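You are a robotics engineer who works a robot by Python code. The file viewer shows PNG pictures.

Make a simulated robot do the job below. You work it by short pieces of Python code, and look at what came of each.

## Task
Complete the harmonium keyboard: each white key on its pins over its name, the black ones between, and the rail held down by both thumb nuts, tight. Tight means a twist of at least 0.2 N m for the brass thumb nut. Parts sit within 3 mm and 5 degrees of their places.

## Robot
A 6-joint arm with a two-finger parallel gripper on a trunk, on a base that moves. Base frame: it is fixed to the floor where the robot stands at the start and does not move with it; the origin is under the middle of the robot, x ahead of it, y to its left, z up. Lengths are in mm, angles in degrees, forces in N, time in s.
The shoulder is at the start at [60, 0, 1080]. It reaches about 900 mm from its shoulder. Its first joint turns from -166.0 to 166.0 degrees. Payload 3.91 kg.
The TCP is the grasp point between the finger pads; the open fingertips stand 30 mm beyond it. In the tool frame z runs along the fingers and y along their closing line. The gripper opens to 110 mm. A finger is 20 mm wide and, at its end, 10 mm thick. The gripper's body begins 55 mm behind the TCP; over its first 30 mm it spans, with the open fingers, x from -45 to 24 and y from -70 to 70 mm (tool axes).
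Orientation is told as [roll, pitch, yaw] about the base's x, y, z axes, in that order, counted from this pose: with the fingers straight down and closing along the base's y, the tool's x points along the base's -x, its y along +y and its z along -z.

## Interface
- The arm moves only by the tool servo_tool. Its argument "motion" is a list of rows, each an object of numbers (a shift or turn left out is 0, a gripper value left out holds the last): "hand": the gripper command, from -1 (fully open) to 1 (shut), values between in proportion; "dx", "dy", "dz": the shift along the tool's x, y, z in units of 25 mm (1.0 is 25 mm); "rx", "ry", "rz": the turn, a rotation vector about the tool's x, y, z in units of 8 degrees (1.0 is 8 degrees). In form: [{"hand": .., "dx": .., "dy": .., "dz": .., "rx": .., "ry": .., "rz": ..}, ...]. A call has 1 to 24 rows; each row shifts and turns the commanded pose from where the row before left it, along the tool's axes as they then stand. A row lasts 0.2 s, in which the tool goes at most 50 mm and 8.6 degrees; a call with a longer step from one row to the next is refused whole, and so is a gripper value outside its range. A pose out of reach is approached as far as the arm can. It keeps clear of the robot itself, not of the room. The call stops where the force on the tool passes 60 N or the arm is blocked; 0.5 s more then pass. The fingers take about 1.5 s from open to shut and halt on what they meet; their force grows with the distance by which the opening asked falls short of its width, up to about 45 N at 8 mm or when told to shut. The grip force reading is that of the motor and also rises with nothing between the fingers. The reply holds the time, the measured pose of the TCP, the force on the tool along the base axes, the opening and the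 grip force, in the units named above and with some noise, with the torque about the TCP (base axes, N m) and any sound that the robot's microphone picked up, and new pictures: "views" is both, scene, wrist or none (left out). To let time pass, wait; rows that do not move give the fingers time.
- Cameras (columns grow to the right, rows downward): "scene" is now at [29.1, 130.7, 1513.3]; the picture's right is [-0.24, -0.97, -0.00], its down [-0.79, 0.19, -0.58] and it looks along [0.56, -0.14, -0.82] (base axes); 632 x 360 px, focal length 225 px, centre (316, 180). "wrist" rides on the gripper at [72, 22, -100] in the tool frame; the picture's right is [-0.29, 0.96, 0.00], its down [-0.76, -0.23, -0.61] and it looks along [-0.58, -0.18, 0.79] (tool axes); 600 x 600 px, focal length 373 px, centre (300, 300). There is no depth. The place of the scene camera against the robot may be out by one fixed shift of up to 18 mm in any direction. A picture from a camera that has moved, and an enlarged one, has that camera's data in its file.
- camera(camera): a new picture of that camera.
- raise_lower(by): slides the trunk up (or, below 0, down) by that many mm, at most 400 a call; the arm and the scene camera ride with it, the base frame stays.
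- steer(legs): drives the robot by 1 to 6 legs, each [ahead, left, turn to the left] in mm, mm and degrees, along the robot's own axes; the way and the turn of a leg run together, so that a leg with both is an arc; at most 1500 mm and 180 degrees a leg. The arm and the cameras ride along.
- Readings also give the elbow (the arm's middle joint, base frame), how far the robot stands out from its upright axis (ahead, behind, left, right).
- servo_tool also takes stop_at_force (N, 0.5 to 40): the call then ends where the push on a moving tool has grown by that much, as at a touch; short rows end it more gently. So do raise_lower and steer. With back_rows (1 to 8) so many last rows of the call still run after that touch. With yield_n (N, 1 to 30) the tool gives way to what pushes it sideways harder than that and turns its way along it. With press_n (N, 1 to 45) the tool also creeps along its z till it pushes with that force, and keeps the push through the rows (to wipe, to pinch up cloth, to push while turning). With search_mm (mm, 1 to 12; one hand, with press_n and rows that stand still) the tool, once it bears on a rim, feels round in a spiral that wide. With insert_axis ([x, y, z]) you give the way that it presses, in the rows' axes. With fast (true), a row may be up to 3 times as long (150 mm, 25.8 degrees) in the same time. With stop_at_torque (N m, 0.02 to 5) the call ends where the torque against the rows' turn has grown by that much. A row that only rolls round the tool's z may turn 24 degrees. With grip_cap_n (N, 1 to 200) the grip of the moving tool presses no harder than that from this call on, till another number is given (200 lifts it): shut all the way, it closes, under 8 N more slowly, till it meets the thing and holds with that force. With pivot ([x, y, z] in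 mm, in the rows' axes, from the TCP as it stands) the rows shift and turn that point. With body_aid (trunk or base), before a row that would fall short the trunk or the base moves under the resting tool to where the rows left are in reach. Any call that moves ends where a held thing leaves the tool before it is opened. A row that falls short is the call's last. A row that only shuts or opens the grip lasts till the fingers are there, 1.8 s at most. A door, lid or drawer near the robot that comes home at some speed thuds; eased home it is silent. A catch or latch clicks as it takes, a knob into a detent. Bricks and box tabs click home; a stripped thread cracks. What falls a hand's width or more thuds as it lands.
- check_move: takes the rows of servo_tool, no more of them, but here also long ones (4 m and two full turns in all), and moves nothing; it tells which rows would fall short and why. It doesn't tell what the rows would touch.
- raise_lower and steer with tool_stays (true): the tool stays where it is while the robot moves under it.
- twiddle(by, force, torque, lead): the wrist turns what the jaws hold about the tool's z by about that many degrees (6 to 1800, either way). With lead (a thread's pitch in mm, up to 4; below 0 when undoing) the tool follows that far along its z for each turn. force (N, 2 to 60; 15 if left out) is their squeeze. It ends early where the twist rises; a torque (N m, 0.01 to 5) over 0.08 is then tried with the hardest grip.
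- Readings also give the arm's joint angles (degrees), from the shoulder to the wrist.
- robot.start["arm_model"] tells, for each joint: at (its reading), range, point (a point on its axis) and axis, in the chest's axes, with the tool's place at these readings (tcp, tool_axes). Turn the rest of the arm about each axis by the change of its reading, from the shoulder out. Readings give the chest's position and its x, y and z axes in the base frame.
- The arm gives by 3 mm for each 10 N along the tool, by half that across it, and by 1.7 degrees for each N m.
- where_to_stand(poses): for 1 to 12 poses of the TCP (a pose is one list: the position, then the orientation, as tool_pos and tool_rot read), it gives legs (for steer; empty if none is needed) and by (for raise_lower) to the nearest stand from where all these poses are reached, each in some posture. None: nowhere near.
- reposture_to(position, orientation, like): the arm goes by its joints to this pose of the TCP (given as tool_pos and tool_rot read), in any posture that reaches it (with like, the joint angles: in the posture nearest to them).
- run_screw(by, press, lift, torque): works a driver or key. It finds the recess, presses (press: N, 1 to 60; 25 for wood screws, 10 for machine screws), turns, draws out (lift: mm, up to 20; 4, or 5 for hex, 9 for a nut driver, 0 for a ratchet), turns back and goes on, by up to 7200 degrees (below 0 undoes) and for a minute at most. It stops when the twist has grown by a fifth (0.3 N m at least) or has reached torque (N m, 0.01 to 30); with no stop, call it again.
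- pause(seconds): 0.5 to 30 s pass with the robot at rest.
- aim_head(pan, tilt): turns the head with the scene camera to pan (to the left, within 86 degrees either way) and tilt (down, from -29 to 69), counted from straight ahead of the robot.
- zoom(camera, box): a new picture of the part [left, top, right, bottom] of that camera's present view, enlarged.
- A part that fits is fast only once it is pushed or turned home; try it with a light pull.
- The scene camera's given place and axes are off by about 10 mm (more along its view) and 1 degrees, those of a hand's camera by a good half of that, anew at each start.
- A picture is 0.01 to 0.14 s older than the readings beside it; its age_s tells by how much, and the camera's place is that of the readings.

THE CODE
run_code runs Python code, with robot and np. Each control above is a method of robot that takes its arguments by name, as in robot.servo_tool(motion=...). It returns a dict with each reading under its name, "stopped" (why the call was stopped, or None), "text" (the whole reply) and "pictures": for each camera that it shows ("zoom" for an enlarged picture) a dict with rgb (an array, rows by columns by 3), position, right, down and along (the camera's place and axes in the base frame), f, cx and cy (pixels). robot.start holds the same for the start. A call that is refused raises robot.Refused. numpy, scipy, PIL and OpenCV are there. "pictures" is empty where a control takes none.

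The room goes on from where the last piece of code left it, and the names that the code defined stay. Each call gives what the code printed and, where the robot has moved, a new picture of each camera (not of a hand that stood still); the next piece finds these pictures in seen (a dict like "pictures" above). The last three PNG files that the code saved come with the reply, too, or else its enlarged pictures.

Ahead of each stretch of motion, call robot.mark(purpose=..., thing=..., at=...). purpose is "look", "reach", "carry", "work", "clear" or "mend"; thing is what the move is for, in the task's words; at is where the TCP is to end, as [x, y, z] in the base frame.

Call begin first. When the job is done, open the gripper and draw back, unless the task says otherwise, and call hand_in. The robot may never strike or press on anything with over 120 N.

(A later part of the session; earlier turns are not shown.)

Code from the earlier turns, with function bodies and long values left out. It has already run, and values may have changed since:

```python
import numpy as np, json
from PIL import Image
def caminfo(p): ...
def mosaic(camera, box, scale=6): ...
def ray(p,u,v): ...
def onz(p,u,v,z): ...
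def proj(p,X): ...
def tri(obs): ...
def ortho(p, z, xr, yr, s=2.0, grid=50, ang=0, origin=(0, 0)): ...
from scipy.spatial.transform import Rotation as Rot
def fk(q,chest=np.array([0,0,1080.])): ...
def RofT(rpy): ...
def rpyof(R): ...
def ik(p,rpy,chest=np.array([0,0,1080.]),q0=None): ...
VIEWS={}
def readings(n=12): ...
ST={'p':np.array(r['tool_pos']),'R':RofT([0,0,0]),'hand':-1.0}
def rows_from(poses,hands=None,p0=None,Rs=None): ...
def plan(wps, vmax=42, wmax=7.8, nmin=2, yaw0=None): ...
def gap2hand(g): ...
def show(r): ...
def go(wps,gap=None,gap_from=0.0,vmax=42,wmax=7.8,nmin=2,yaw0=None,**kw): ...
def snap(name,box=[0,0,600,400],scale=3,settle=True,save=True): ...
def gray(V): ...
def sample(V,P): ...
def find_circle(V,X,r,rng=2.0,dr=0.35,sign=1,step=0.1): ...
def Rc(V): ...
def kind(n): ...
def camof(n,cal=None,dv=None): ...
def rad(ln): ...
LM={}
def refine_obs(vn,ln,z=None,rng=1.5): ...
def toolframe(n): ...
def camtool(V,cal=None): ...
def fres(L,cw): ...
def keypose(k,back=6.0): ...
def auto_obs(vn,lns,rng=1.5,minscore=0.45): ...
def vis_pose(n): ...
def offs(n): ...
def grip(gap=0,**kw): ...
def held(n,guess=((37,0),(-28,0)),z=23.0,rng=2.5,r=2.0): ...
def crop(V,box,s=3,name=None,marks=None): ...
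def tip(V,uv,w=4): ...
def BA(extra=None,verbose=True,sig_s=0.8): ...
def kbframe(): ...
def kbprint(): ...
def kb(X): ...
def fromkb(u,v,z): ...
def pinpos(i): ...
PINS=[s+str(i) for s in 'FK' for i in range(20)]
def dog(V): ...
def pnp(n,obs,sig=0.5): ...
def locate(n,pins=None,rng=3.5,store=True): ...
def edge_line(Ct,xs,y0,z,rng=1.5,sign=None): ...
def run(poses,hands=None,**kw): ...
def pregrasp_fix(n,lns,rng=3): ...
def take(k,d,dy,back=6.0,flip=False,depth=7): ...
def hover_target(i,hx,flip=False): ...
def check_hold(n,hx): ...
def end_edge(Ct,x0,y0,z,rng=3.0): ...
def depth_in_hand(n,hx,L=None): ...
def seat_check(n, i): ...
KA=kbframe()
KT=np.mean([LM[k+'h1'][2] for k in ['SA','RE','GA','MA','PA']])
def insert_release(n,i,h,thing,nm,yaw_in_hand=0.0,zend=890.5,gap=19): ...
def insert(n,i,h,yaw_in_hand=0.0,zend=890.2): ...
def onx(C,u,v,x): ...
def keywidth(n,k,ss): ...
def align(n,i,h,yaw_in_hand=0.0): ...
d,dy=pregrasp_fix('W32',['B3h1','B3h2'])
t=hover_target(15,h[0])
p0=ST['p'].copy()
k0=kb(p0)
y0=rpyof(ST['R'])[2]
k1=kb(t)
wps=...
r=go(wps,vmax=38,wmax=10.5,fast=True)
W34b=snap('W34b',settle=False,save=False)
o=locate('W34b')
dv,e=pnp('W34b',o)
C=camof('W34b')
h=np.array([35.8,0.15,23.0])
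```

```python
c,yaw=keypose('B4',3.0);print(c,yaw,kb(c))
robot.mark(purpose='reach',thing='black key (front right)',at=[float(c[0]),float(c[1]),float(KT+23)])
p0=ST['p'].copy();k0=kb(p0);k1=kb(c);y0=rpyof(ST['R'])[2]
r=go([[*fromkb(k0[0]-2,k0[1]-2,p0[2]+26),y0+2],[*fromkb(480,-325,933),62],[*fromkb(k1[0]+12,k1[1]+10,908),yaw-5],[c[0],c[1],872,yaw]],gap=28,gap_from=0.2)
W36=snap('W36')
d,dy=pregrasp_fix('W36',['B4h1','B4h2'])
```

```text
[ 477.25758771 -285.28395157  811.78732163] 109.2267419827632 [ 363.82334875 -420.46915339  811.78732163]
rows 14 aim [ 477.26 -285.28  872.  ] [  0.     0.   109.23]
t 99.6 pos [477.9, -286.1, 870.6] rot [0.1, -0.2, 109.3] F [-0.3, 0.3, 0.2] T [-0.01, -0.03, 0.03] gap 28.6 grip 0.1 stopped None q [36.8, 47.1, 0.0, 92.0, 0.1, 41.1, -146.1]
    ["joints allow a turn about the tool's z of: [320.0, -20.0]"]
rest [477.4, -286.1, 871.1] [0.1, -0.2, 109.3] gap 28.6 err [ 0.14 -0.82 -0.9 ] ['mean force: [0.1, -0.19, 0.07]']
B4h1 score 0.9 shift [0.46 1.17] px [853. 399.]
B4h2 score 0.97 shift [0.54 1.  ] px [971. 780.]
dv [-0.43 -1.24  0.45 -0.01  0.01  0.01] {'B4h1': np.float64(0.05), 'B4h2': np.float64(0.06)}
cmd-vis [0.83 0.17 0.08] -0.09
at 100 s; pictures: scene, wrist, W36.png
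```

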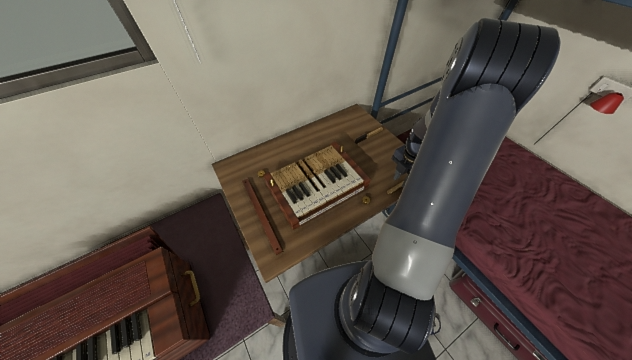

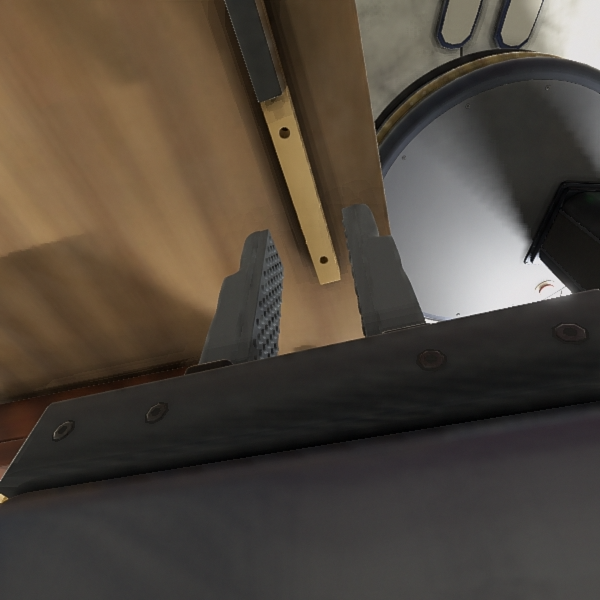

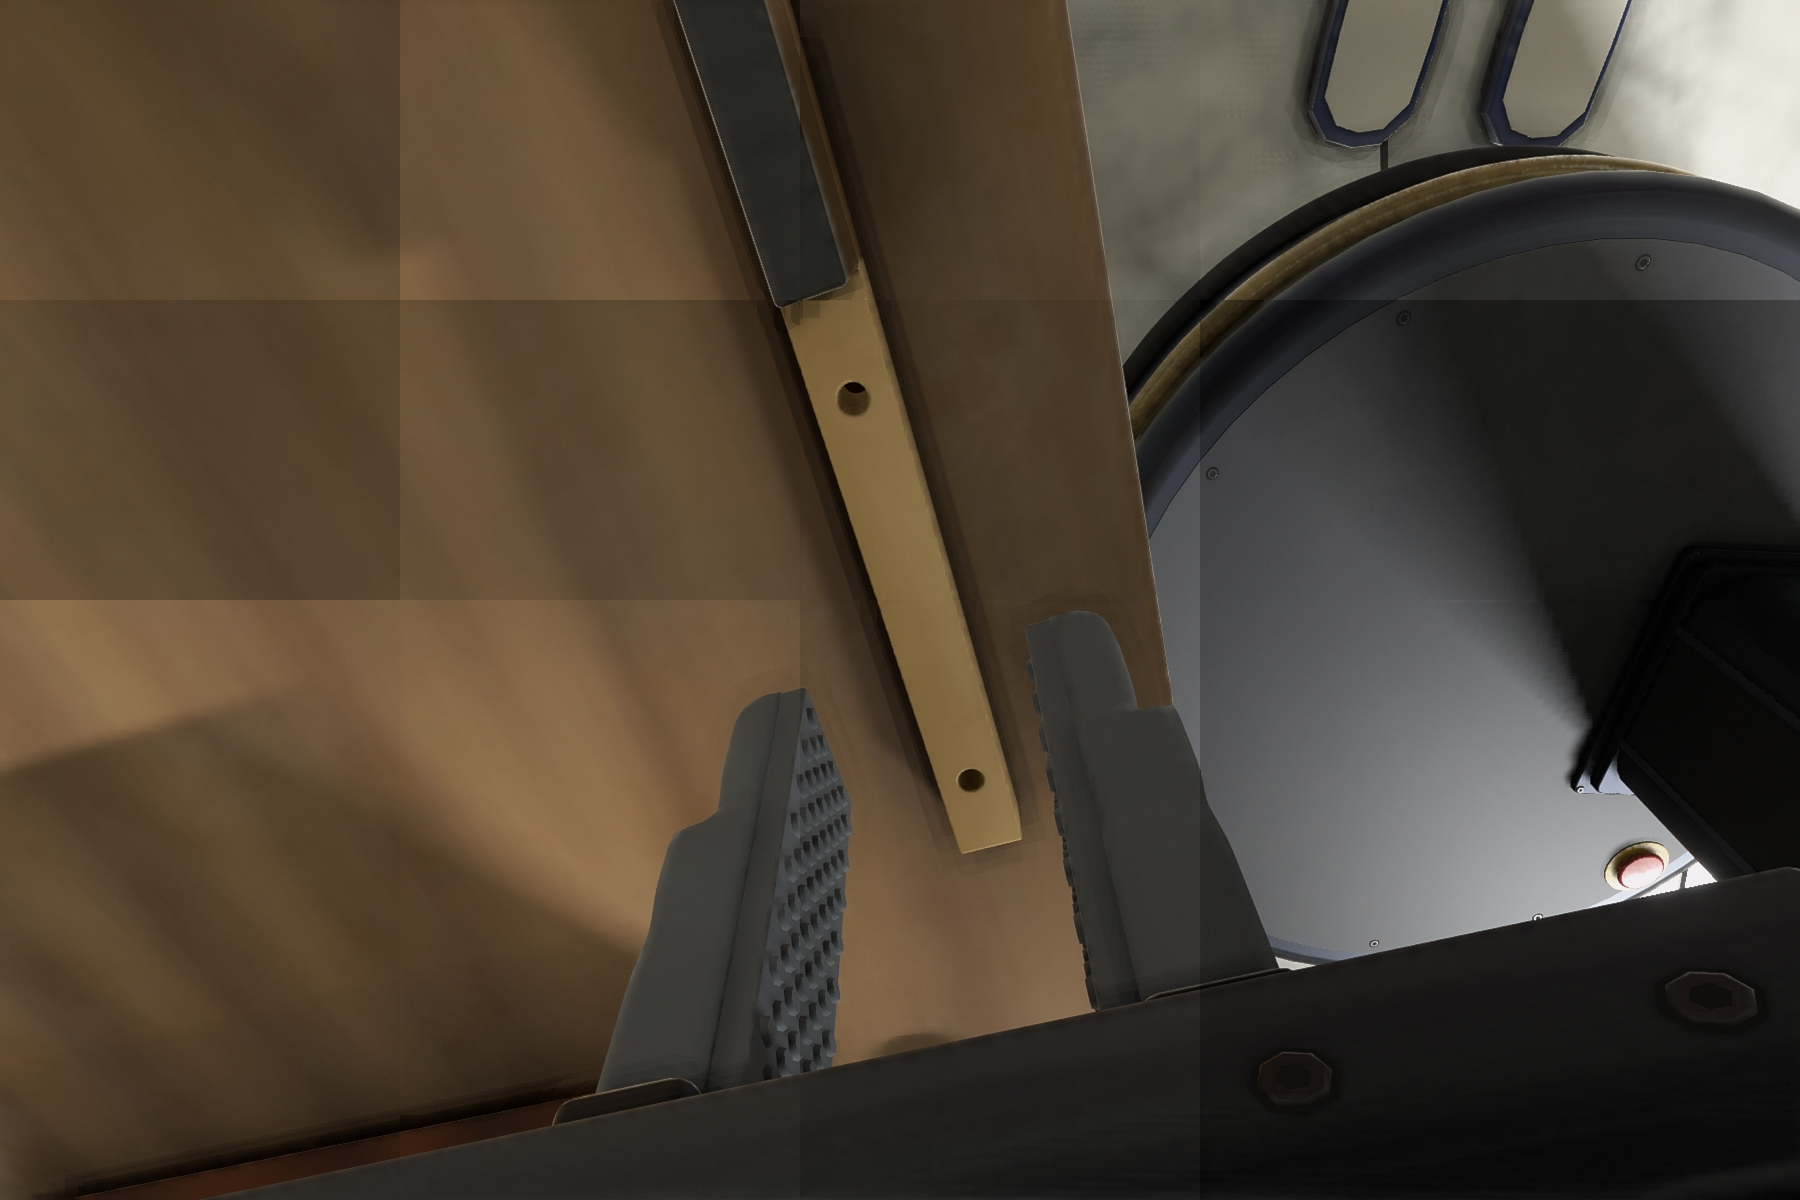

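```python
print('sandal toe at start',onz(camof('W0'),*((np.array([218,31])-[240,40])*3),15).round(0),' later',onz(camof('W24'),625,755,15).round(0))
d[2]=0.0; d[:2]*=0.85
r=take('B4',d,dy,back=3.0)
W37=snap('W37',box=[150,0,450,400],settle=False,save=False)
h0=depth_in_hand('W37',35.5,L=79.78)
assert 9.5<r['finger_gap']<12.5 and abs(h0[1])<0.9 and abs(h0[2]-23)<3
t=hover_target(10,h0[0])
robot.mark(purpose='carry',thing='black key (between RE and GA)',at=[float(t[0]),float(t[1]),890])
p0=ST['p'].copy();k0=kb(p0);y0=rpyof(ST['R'])[2];k1=kb(t)
wps=[[p0[0],p0[1],p0[2]+40,y0],[*fromkb(k0[0]+22,k0[1]+25,920),y0-12],[*fromkb(480,-290,942),62],[*fromkb(k1[0]-10,k1[1]-10,930),KA+4],[*t,KA]]
r=go(wps,vmax=38)
W38=snap('W38')
def hold_at(n,h0):
    h=check_hold(n,h0[0]); cp=camtool(VIEWS[n])['position']; h=cp+(h-cp)*(h0[2]-cp[2])/(h[2]-cp[2]); print('hole in hand',h.round(2)); return h
o=locate('W38');h=hold_at('W38',h0);depth_in_hand('W38',h[0],L=79.78);_=align('W38',10,h)
```

```text
sandal toe at start [ 202. -542.   15.]  later [ 160. -575.   15.]
aim [ 477.96 -285.14  834.78]
t 102.5 pos [477.1, -285.3, 835.4] rot [-0.2, 0.0, 109.2] F [1.6, -0.2, 2.6] T [0.1, 0.0, -0.07] gap 10.5 grip 24.8 stopped None q [36.9, 51.7, 0.0, 92.1, 0.3, 36.0, -146.4]
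    ['mean force: [0.23, 0.06, 0.52]', "joints allow a turn about the tool's z of: [320.0, -20.0]"]
W37 hole [36.5 -0.  23. ] to end 79.43 4.72 to cap 13.39
  hole in hand [36.34 -0.08 23.57]
rows 15 aim [609.66  18.1  911.16] [ 0.    0.   18.26]
t 106.5 pos [608.4, 18.7, 911.4] rot [0.2, 0.1, 18.2] F [0.2, 0.2, 0.0] T [-0.02, -0.06, 0.0] gap 10.5 grip 24.1 stopped None q [-4.4, 46.6, 0.0, 82.4, 0.3, 51.0, -14.1]
    ["joints allow a turn about the tool's z of: [180.0, -150.0]"]
rest [608.4, 18.7, 911.4] [0.2, 0.1, 18.3] gap 10.5 err [-1.26  0.6   0.24] ['mean force: [0.1, -0.02, -0.22]']
located with 27 tips rms 0.38 dv [-0.09 -0.31  0.99  0.05 -0.03  0.07] ['F2', 'F3', 'F4', 'F5', 'F6', 'F7', 'F8', 'F9', 'F10', 'F15', 'F16', 'F17', 'F18', 'F19', 'K1', 'K2', 'K3', 'K4', 'K5', 'K6', 'K7', 'K8', 'K15', 'K16', 'K17', 'K18', 'K19']
held hole [36.64  0.3  23.  ] 1.09
edge [-5.58 -5.6  -5.62 -5.58 -5.48 -5.46 -5.46 -5.46 -5.46 -5.52 -5.5  -5.48
 -5.64]
hole in hand [36.49  0.22 23.57]
W38 hole [36.65  0.3  23.  ] to end 79.49 2.94 to cap 13.21
  hole in hand [36.52  0.24 23.47]
errors u,v front [-2.39  1.65] back [-2.39  1.8 ] dyaw -0.17 key top z 887.85 tcp z 911.43
at 107 s; pictures: scene, wrist, W38.png
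```

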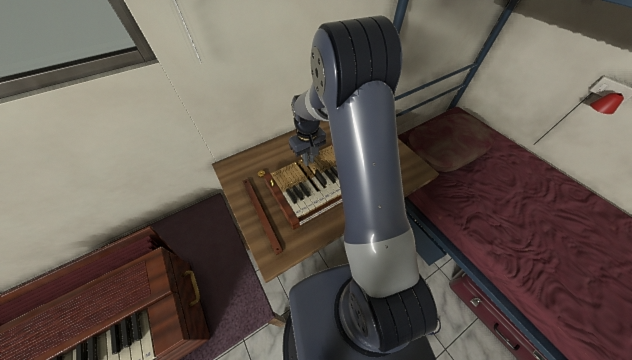

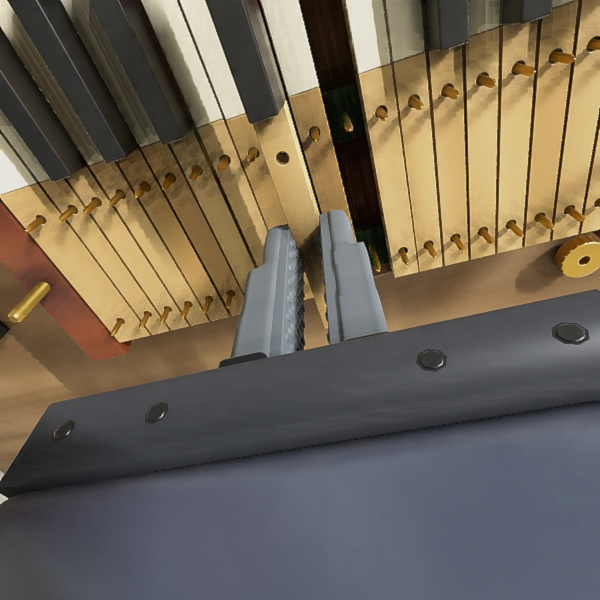

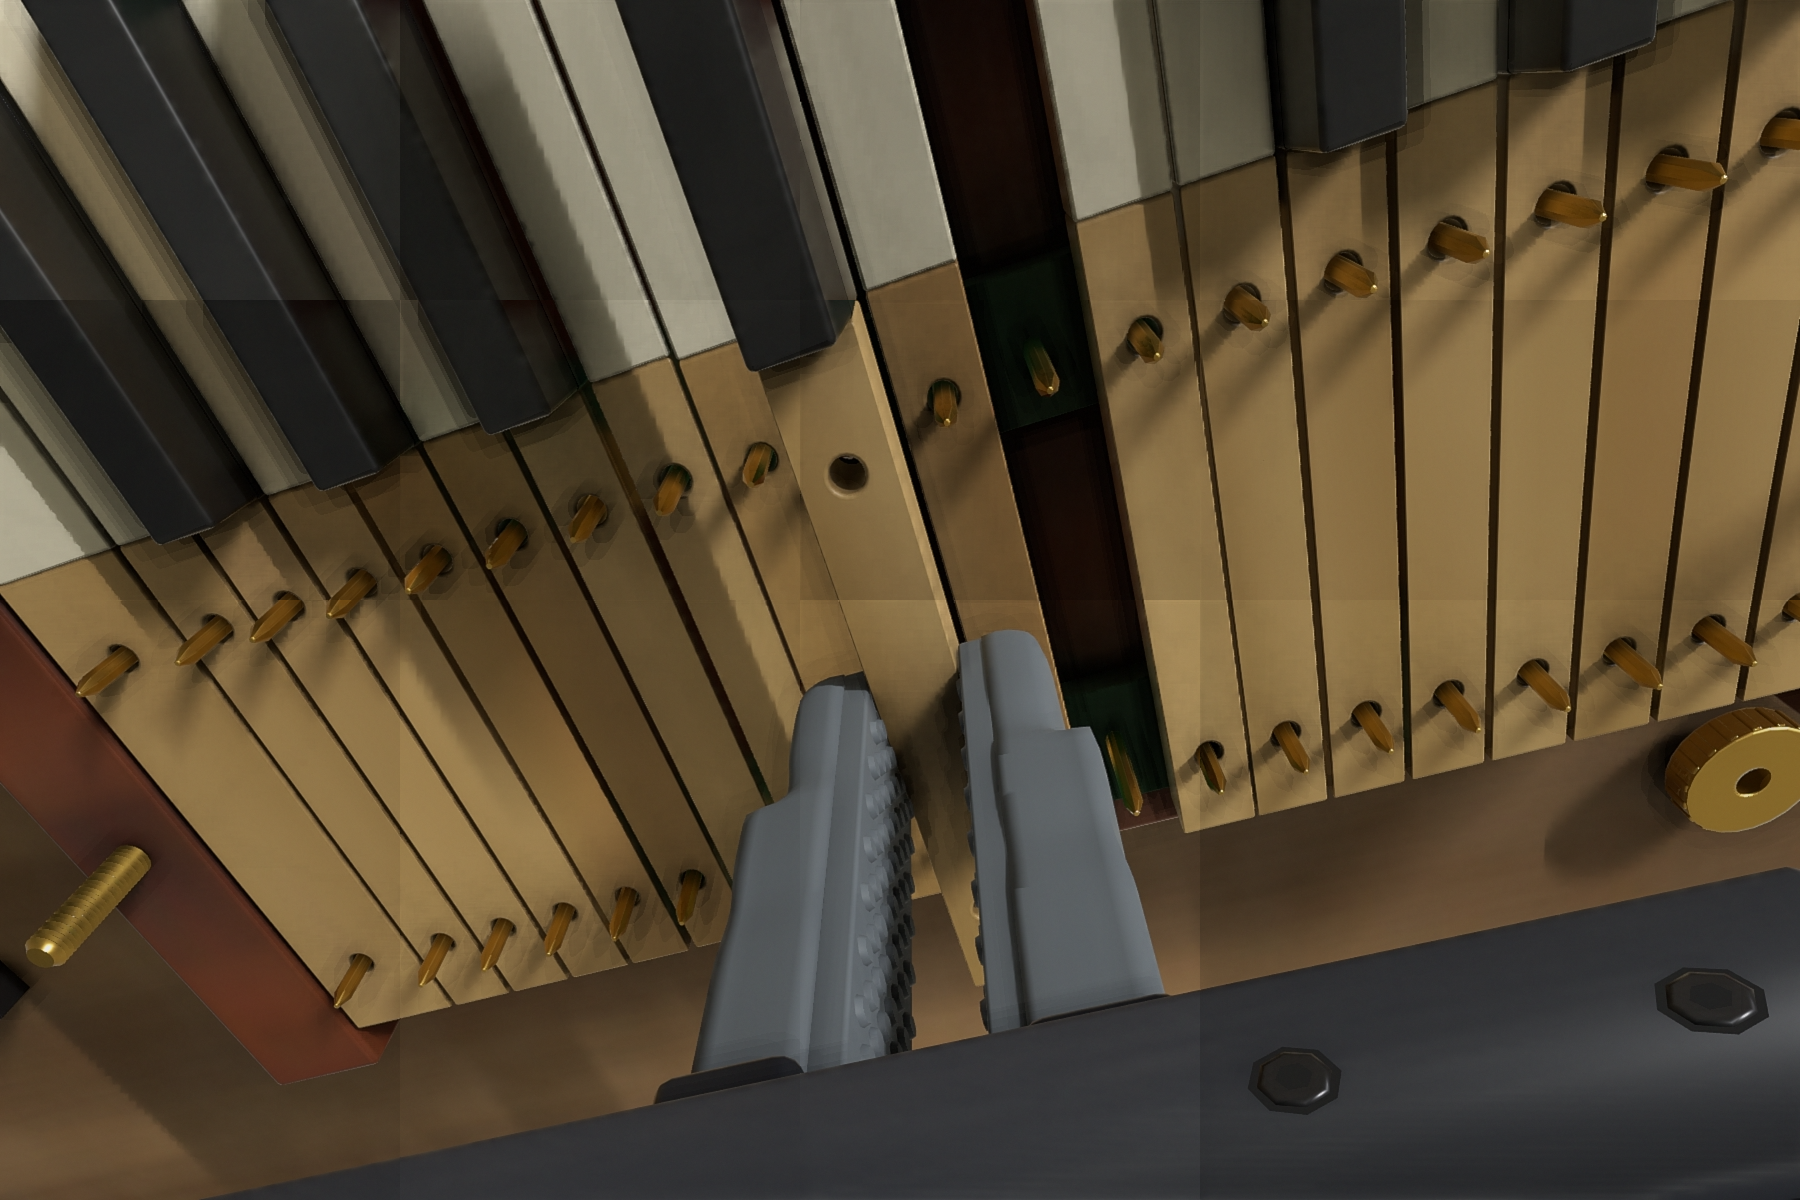

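```python
def insert(n,i,h,yaw_in_hand=0.0,zend=890.2):
    d,dyaw,pv=align(n,i,h,yaw_in_hand)
    y=rpyof(ST['R'])[2]+dyaw; p0=ST['p']+d; D=p0[2]-zend
    poses=[(p0+[0,0,-dz],RofT([0,0,y])) for dz in [0.8,2.5,5.5,9.5,14,D-2.5,D]]
    return run(poses,stop_at_force=7)
h=h-[0.4,0.1,0]
insert_release('W38',10,h,'black key (between RE and GA)','W39')
```

```text
errors u,v front [-1.99  1.55] back [-1.99  1.71] dyaw -0.17 key top z 887.85 tcp z 911.43
aim [612.54  17.33 890.5 ]
t 108.8 pos [610.0, 17.8, 892.0] rot [0.2, 0.1, 18.3] F [-1.5, 2.0, 0.1] T [0.03, 0.05, 0.03] gap 10.5 grip 24.8 stopped None q [-4.2, 49.2, 0.0, 81.9, 0.3, 48.8, -14.1]
    ["joints allow a turn about the tool's z of: [180.0, -150.0]"]
t 109.4 pos [611.6, 16.2, 890.0] rot [0.1, 0.0, 18.3] F [0.2, -0.8, -0.2] T [0.0, 0.01, 0.02] gap 18.7 grip 0.0 stopped None q [-4.2, 49.4, 0.0, 81.9, 0.2, 48.7, -14.1]
    ['mean force: [-0.6, 0.53, 0.47]', "joints allow a turn about the tool's z of: [180.0, -150.0]"]
located with 29 tips rms 0.33 dv [-0.91 -0.56  1.23 -0.    0.    0.04] ['F3', 'F4', 'F5', 'F6', 'F7', 'F8', 'F9', 'F10', 'F11', 'F12', 'F13', 'F14', 'F15', 'F16', 'F17', 'F18', 'K2', 'K3', 'K4', 'K5', 'K6', 'K7', 'K8', 'K10', 'K11', 'K16', 'K17', 'K18', 'K19']
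vis [ 586.   -175.72  890.58] [ 0.09 -0.15 18.28] cmd [ 587.12 -175.49  890.5 ]
at 109 s; pictures: scene, wrist, W39.png
```

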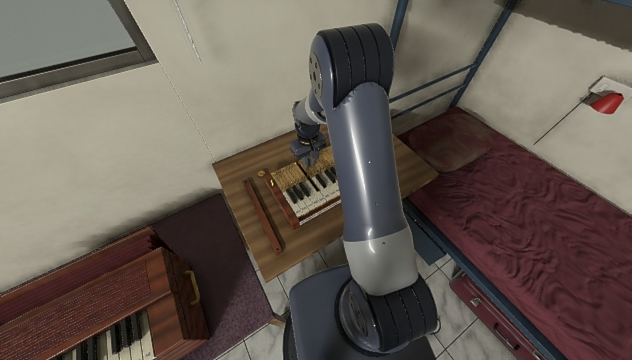

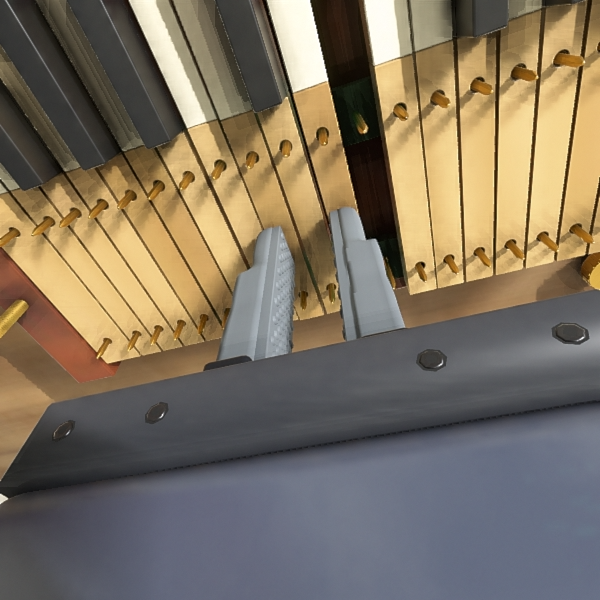

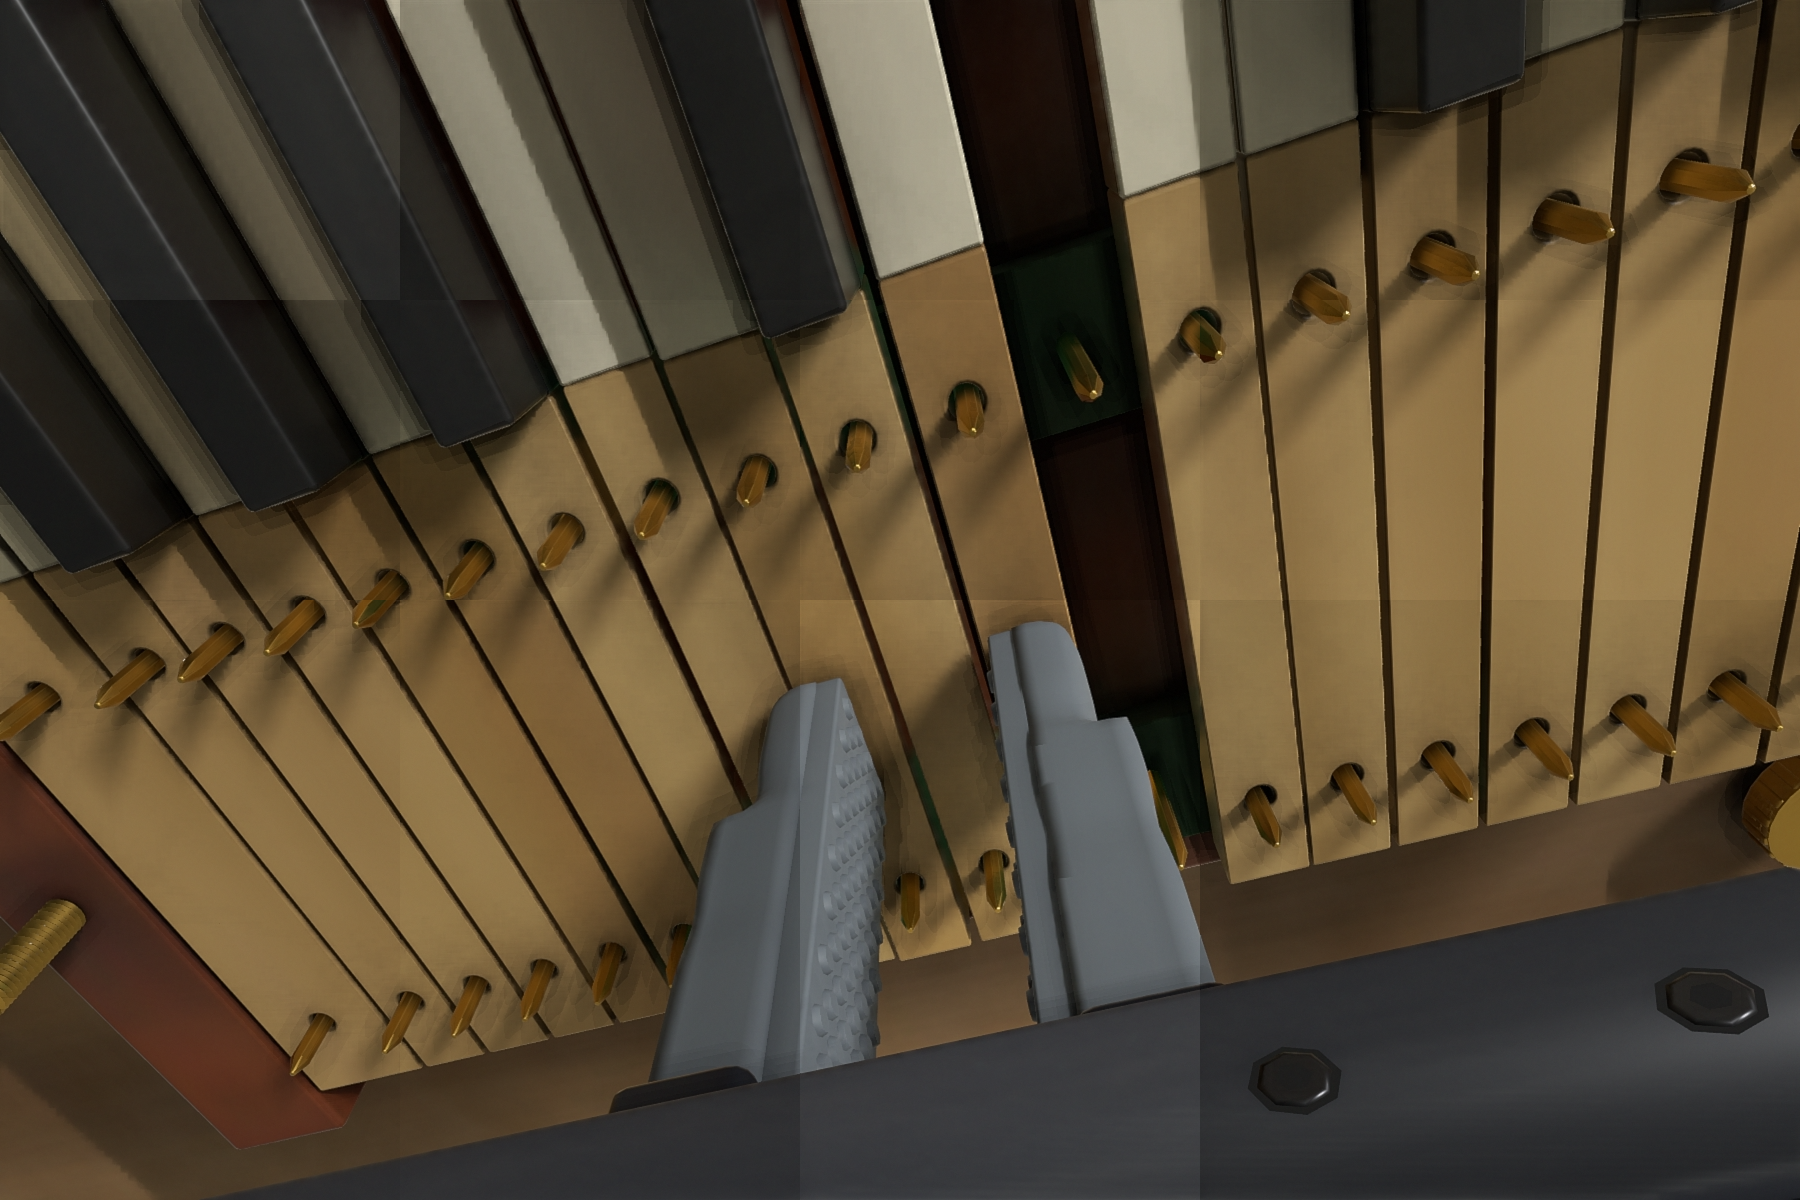

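```python
ch=np.array(ST['last']['chest position']);print(ch)
def tilted(yaw,tilt): return RofT([0,0,yaw])@Rot.from_euler('y',tilt,degrees=True).as_matrix()
for back,tilt in [(-15,0),(-12,0),(-10,-4),(-5,-6),(0,-8)]:
    c,yaw=keypose('B2',back);R=tilted(yaw,tilt)
    tipc=np.array([c[0],c[1],KT-7]); p=tipc-R[:,2]*30
    res=robot.check_move(motion=rows_from([(p+[0,0,45],R),(p,R)]))
    print(back,tilt,p.round(1),R[:,2].round(2),ik(p,rpyof(R),ch),res['text'].replace('\n',' | '))
```

```text
[  62.6  -19.2 1079.6]
-15 0 [ 763.  -297.   834.8] [ 0.  0. -1.] (array([23.5, 92.3,  2. ,  0. , 85.6, 45.9]), 0.4) every row is in reach
-12 0 [ 764.1 -299.9  834.8] [ 0.  0. -1.] (array([23.6, 92.3,  2. ,  0. , 85.3, 45.8]), 1.9) every row is in reach
-10 -4 [ 764.  -299.8  834.7] [ 0.02 -0.07 -1.  ] (array([22.8, 88.4, 10.5, -3. , 78.5, 47.1]), 0.0) every row is in reach
-5 -6 [ 765.4 -303.5  834.6] [ 0.04 -0.1  -0.99] (array([22.6, 87.5, 12.3, -4.5, 76.1, 47.7]), 0.0) every row is in reach
0 -8 [ 766.8 -307.2  834.5] [ 0.05 -0.13 -0.99] (array([22.4, 86.8, 14.1, -6.1, 73.8, 48.4]), 0.0) every row is in reach
at 109 s; pictures: scene, wrist
```

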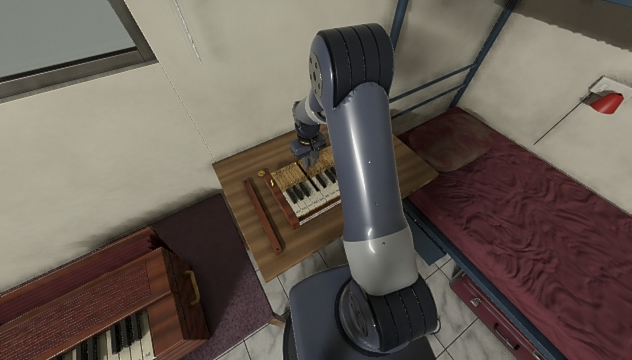

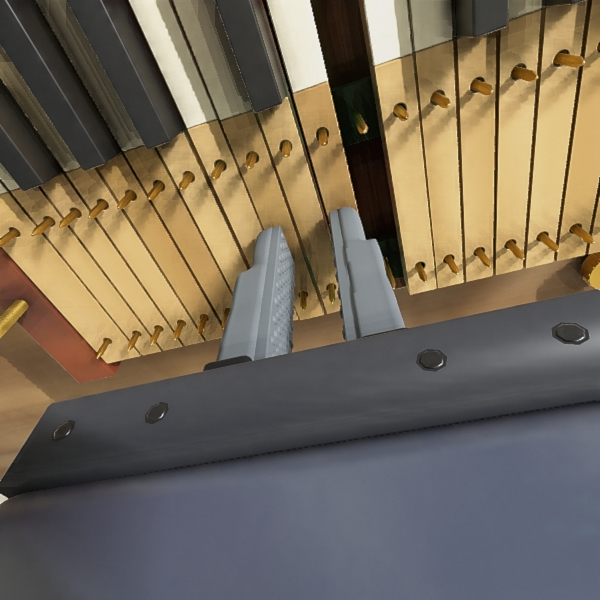

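```python
ST['tilt']=0.0
def Ry(a): return Rot.from_euler('y',a,degrees=True).as_matrix()
def toreal(p,R,tilt):
    Rr=R@Ry(tilt); return p+R[:,2]*30-Rr[:,2]*30,Rr
def tovirt(p,Rr,tilt):
    R=Rr@Ry(-tilt); return p+Rr[:,2]*30-R[:,2]*30,R
_rows_from=rows_from
def rows_from(poses,hands=None,tilts=None):
    if tilts is None: tilts=[ST['tilt']]*len(poses)
    p0,R0_=toreal(ST['p'],ST['R'],ST['tilt'])
    return _rows_from([toreal(p,R,t) for (p,R),t in zip(poses,tilts)],hands,p0,R0_)
def run(poses,hands=None,tilts=None,**kw):
    r=robot.servo_tool(motion=rows_from(poses,hands,tilts),**kw)
    if tilts is not None: ST['tilt']=float(tilts[-1])
    if r['stopped']: ST['p'],ST['R']=tovirt(np.array(r['tool_pos']),RofT(r['tool_rot']),ST['tilt'])
    else: ST['p'],ST['R']=poses[-1][0].copy(),poses[-1][1].copy()
    if hands is not None: ST['hand']=hands[-1]
    ST['last']=r; print('rows',len(poses),'aim',toreal(*poses[-1],ST['tilt'])[0].round(2)); show(r); return r
def go(wps,gap=None,gap_from=0.0,vmax=42,wmax=7.8,nmin=2,yaw0=None,tilt=None,**kw):
    poses=plan(wps,vmax,wmax,nmin,yaw0); n=len(poses); hands=None; tilts=None
    if gap is not None: hands=[gap2hand(gap) if (i+1)>gap_from*n else ST['hand'] for i in range(n)]
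    if tilt is not None:
        s=np.clip((np.arange(1,n+1)/n-0.15)/0.6,0,1); tilts=ST['tilt']+(tilt-ST['tilt'])*s*s*(3-2*s)
    return run(poses,hands,tilts,**kw)
_snap=snap
def snap(*a,**k):
    V=_snap(*a,**k); V['tilt']=ST['tilt']; return V
_camtool=camtool
def camtool(V,cal=None):
    C=_camtool(V,cal); t=V.get('tilt',0.0)
    if t:
        Q=Ry(t); z=np.array([0,0,30.])
        C['position']=Q@(C['position']-z)+z
        for k in ['right','down','along']: C[k]=Q@C[k]
    return C
c,yaw=keypose('B2',-6.0)
for z in [834.8,872,925]:
    p,R=toreal(np.array([c[0],c[1],z]),RofT([0,0,yaw]),-8);print(ik(p,rpyof(R),ch))
robot.mark(purpose='reach',thing='black key (far right)',at=[float(c[0]),float(c[1]),float(KT+23)])
p0=ST['p'].copy();k0=kb(p0);k1=kb(c);y0=rpyof(ST['R'])[2]
r=go([[*fromkb(k0[0],k0[1]-3,p0[2]+26),y0-2],[*fromkb(600,-330,937),-25],[*fromkb(k1[0]-5,k1[1]+25,908),yaw+5],[c[0],c[1],872,yaw]],gap=28,gap_from=0.2,tilt=-8)
W40=snap('W40')
d,dy=pregrasp_fix('W40',['B2h1','B2h2'])
```

```text
(array([22. , 85.4, 17.1, -6.2, 72.2, 49. ]), 0.0)
(array([22. , 81.8, 18. , -6.1, 74.9, 48.7]), 0.0)
(array([22. , 77.9, 16.8, -6. , 79.9, 48.1]), 0.0)
rows 14 aim [ 764.7  -301.56  871.71]
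t 113.3 pos [762.9, -300.5, 873.2] rot [0.2, -8.2, -69.3] F [-0.7, 0.1, -1.4] T [0.01, 0.02, -0.02] gap 27.4 grip 0.1 stopped None q [21.9, 80.5, 0.0, 20.3, -6.3, 73.6, 49.0]
    ["joints allow a turn about the tool's z of: [120.0, -220.0]"]
rest [762.9, -300.5, 873.2] [0.2, -8.2, -69.3] gap 27.4 err [-3.27  4.97  1.2 ] ['mean force: [0.1, -0.34, 0.05]']
B2h1 score 1.1 shift [ 1.08 -0.52] px [877. 445.]
B2h2 score 0.97 shift [ 1.14 -0.37] px [985. 783.]
dv [-0.99  0.63  0.24 -0.    0.01 -0.06] {'B2h1': np.float64(0.1), 'B2h2': np.float64(0.15)}
cmd-vis [ 0.92 -0.95 -1.33] -0.18
at 114 s; pictures: scene, wrist, W40.png
```

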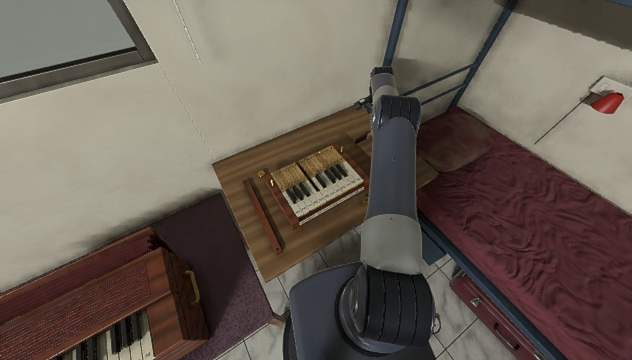

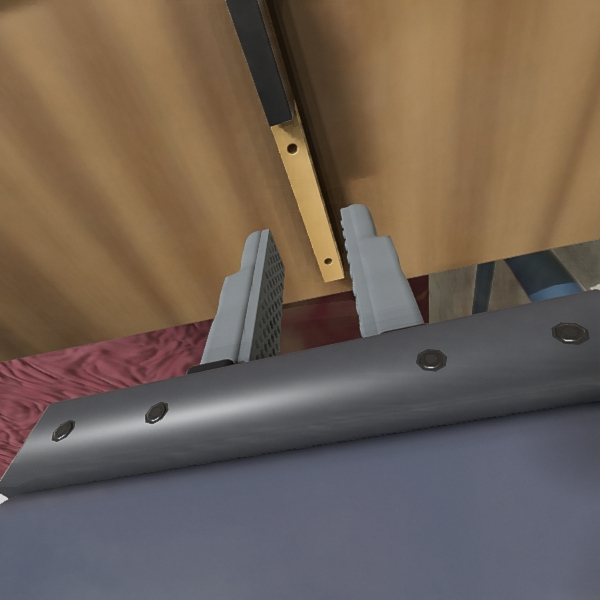

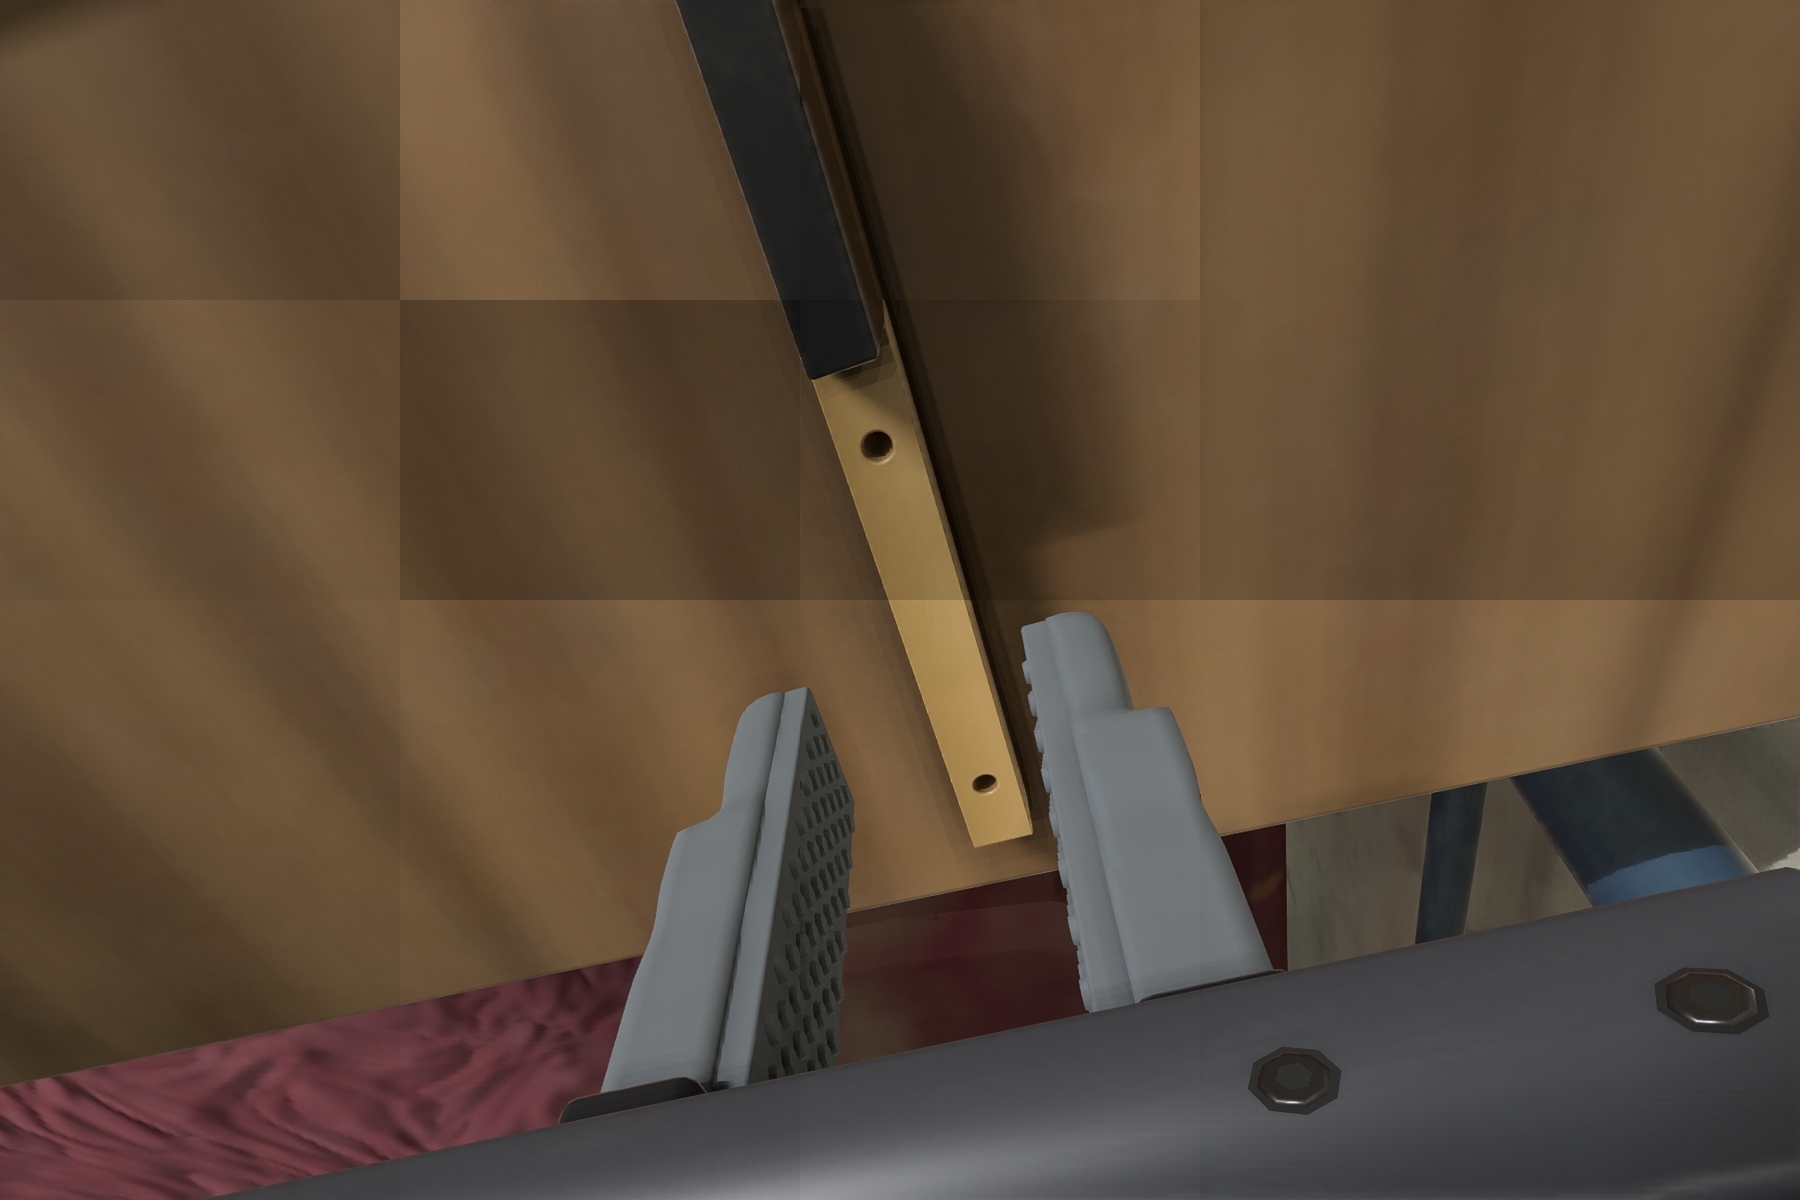

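```python
d[2]=-0.5; d[:2]*=0.85
r=take('B2',d,dy,back=-6.0,depth=6.7)
W41=snap('W41',box=[150,0,450,400],settle=False)
h0=depth_in_hand('W41',26.5,L=79.78);check_hold('W41',26.5)
p,R=tovirt(np.array(r['tool_pos']),RofT(r['tool_rot']),ST['tilt']);print(p,rpyof(R))
```

```text
rows 5 aim [ 765.5  -302.36  834.29]
t 116.1 pos [765.3, -301.9, 834.7] rot [-0.2, -8.0, -69.3] F [0.4, -0.1, 0.1] T [0.0, 0.01, 0.0] gap 10.7 grip 24.3 stopped None q [21.8, 85.0, 0.0, 17.6, -6.4, 72.1, 49.2]
    ['mean force: [-0.33, 0.07, -0.11]', "joints allow a turn about the tool's z of: [120.0, -220.0]"]
W41 hole [26.61 -0.2  23.  ] to end 82.46 0.53 to cap 13.84
  hole in hand [28.69  0.4  19.17]
held hole [26.61 -0.2  23.  ] 1.05
edge [-5.6  -5.62 -5.4  -5.48 -5.56 -5.8  -5.82 -5.84 -5.86 -5.88 -6.98 -6.98
 -6.98]
[ 766.77487228 -305.8060194   834.9919597 ] [-1.98053606e-01 -4.81077452e-05 -6.93278346e+01]
at 116 s; pictures: scene, wrist, W41.png
```

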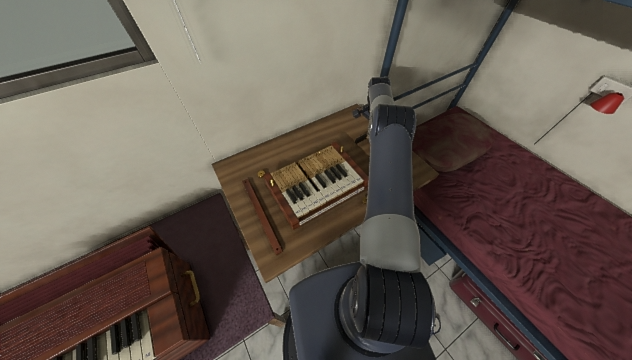

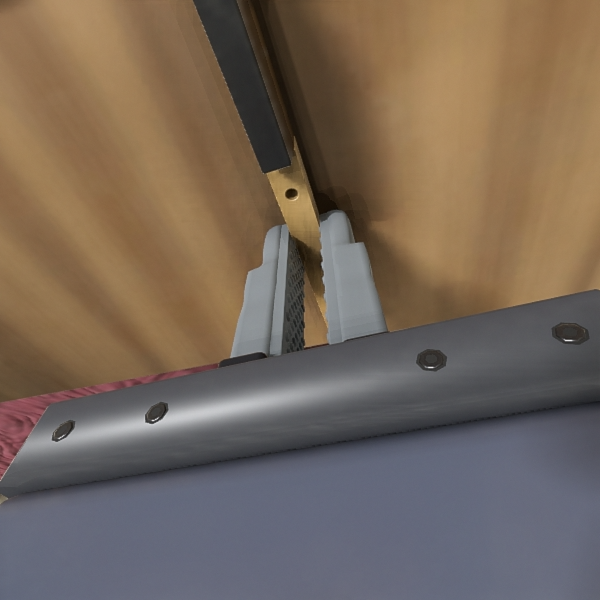

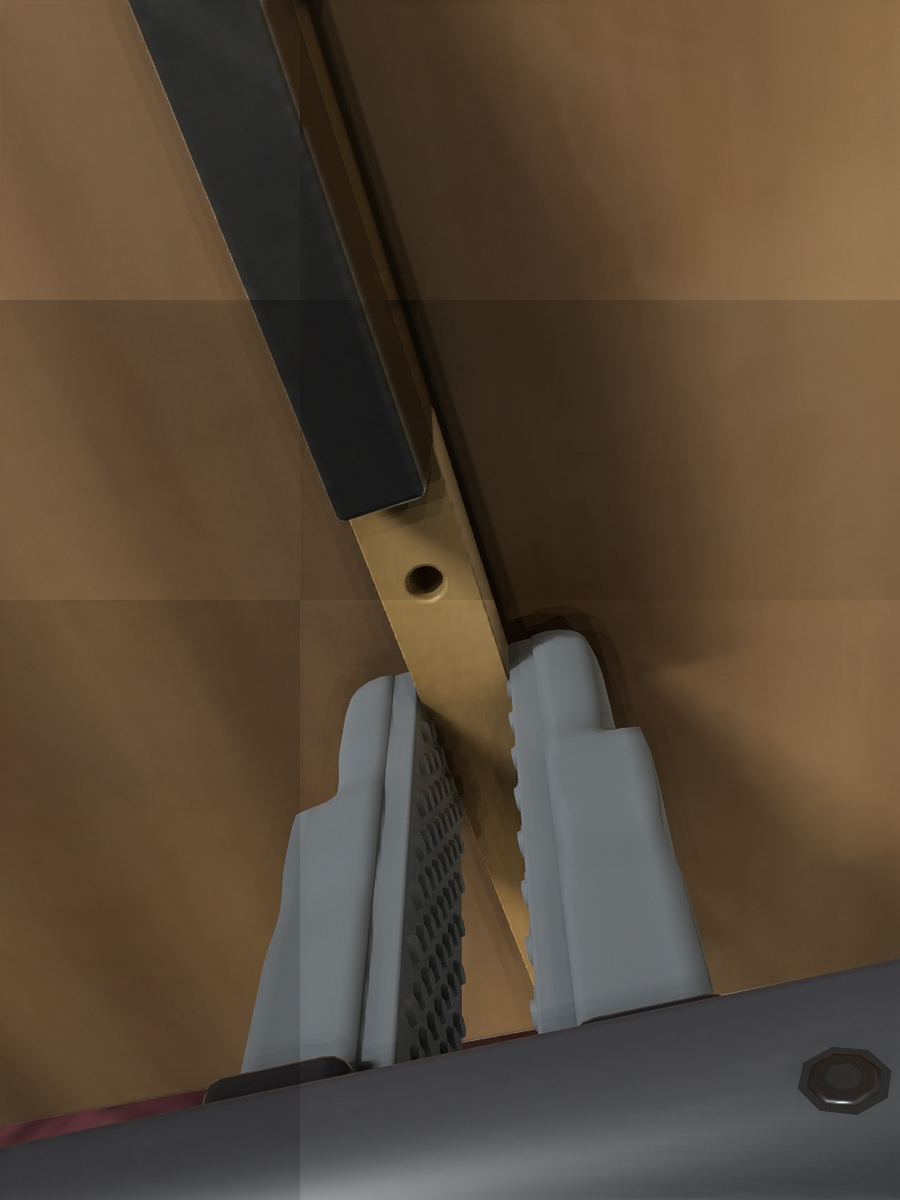

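```python
h0=np.array([26.6,0.1,23.1])
t=hover_target(8,h0[0]+1.0)
robot.mark(purpose='carry',thing='black key (between SA and RE)',at=[float(t[0]),float(t[1]),891])
p0=ST['p'].copy();k0=kb(p0);y0=rpyof(ST['R'])[2];k1=kb(t)
wps=[[p0[0]-1,p0[1]+1,p0[2]+35,y0],[*fromkb(k0[0]-12,k0[1]+45,918),y0+12],[*fromkb(595,-330,945),-20],[*fromkb(k1[0]+2,k1[1]-20,930),KA-4],[*t,KA]]
r=go(wps,vmax=40)
W42=snap('W42')
o=locate('W42');h=hold_at('W42',h0);_=align('W42',8,h)
```

```text
rows 15 aim [589.08  39.17 910.87]
t 119.7 pos [587.6, 40.1, 909.1] rot [-0.2, -8.0, 18.4] F [0.2, 0.6, 0.4] T [0.0, 0.02, -0.01] gap 10.7 grip 25.2 stopped None q [-6.6, 42.1, 0.0, 92.5, 2.4, 37.5, -13.6]
    ["joints allow a turn about the tool's z of: [180.0, -160.0]"]
rest [587.3, 40.0, 909.2] [-0.2, -7.9, 18.4] gap 10.7 err [-5.74 -0.48 -1.96] ['mean force: [0.25, 0.07, 0.04]']
located with 25 tips rms 0.36 dv [-1.37 -0.88 -0.44 -0.08 -0.01  0.08] ['F0', 'F1', 'F2', 'F3', 'F4', 'F5', 'F6', 'F7', 'F13', 'F14', 'F15', 'F16', 'F17', 'F18', 'K0', 'K1', 'K2', 'K3', 'K4', 'K5', 'K6', 'K14', 'K16', 'K17', 'K19']
held hole [26.57  0.3  23.  ] 1.04
edge [-5.54 -5.66 -5.44 -5.6  -5.62 -5.54 -5.56 -5.56 -5.6  -5.6  -6.86 -6.94
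 -6.94]
hole in hand [26.52  0.29 23.1 ]
errors u,v front [-0.9   1.68] back [-0.91  1.92] dyaw -0.19 key top z 887.01 tcp z 910.11
at 120 s; pictures: scene, wrist, W42.png
```

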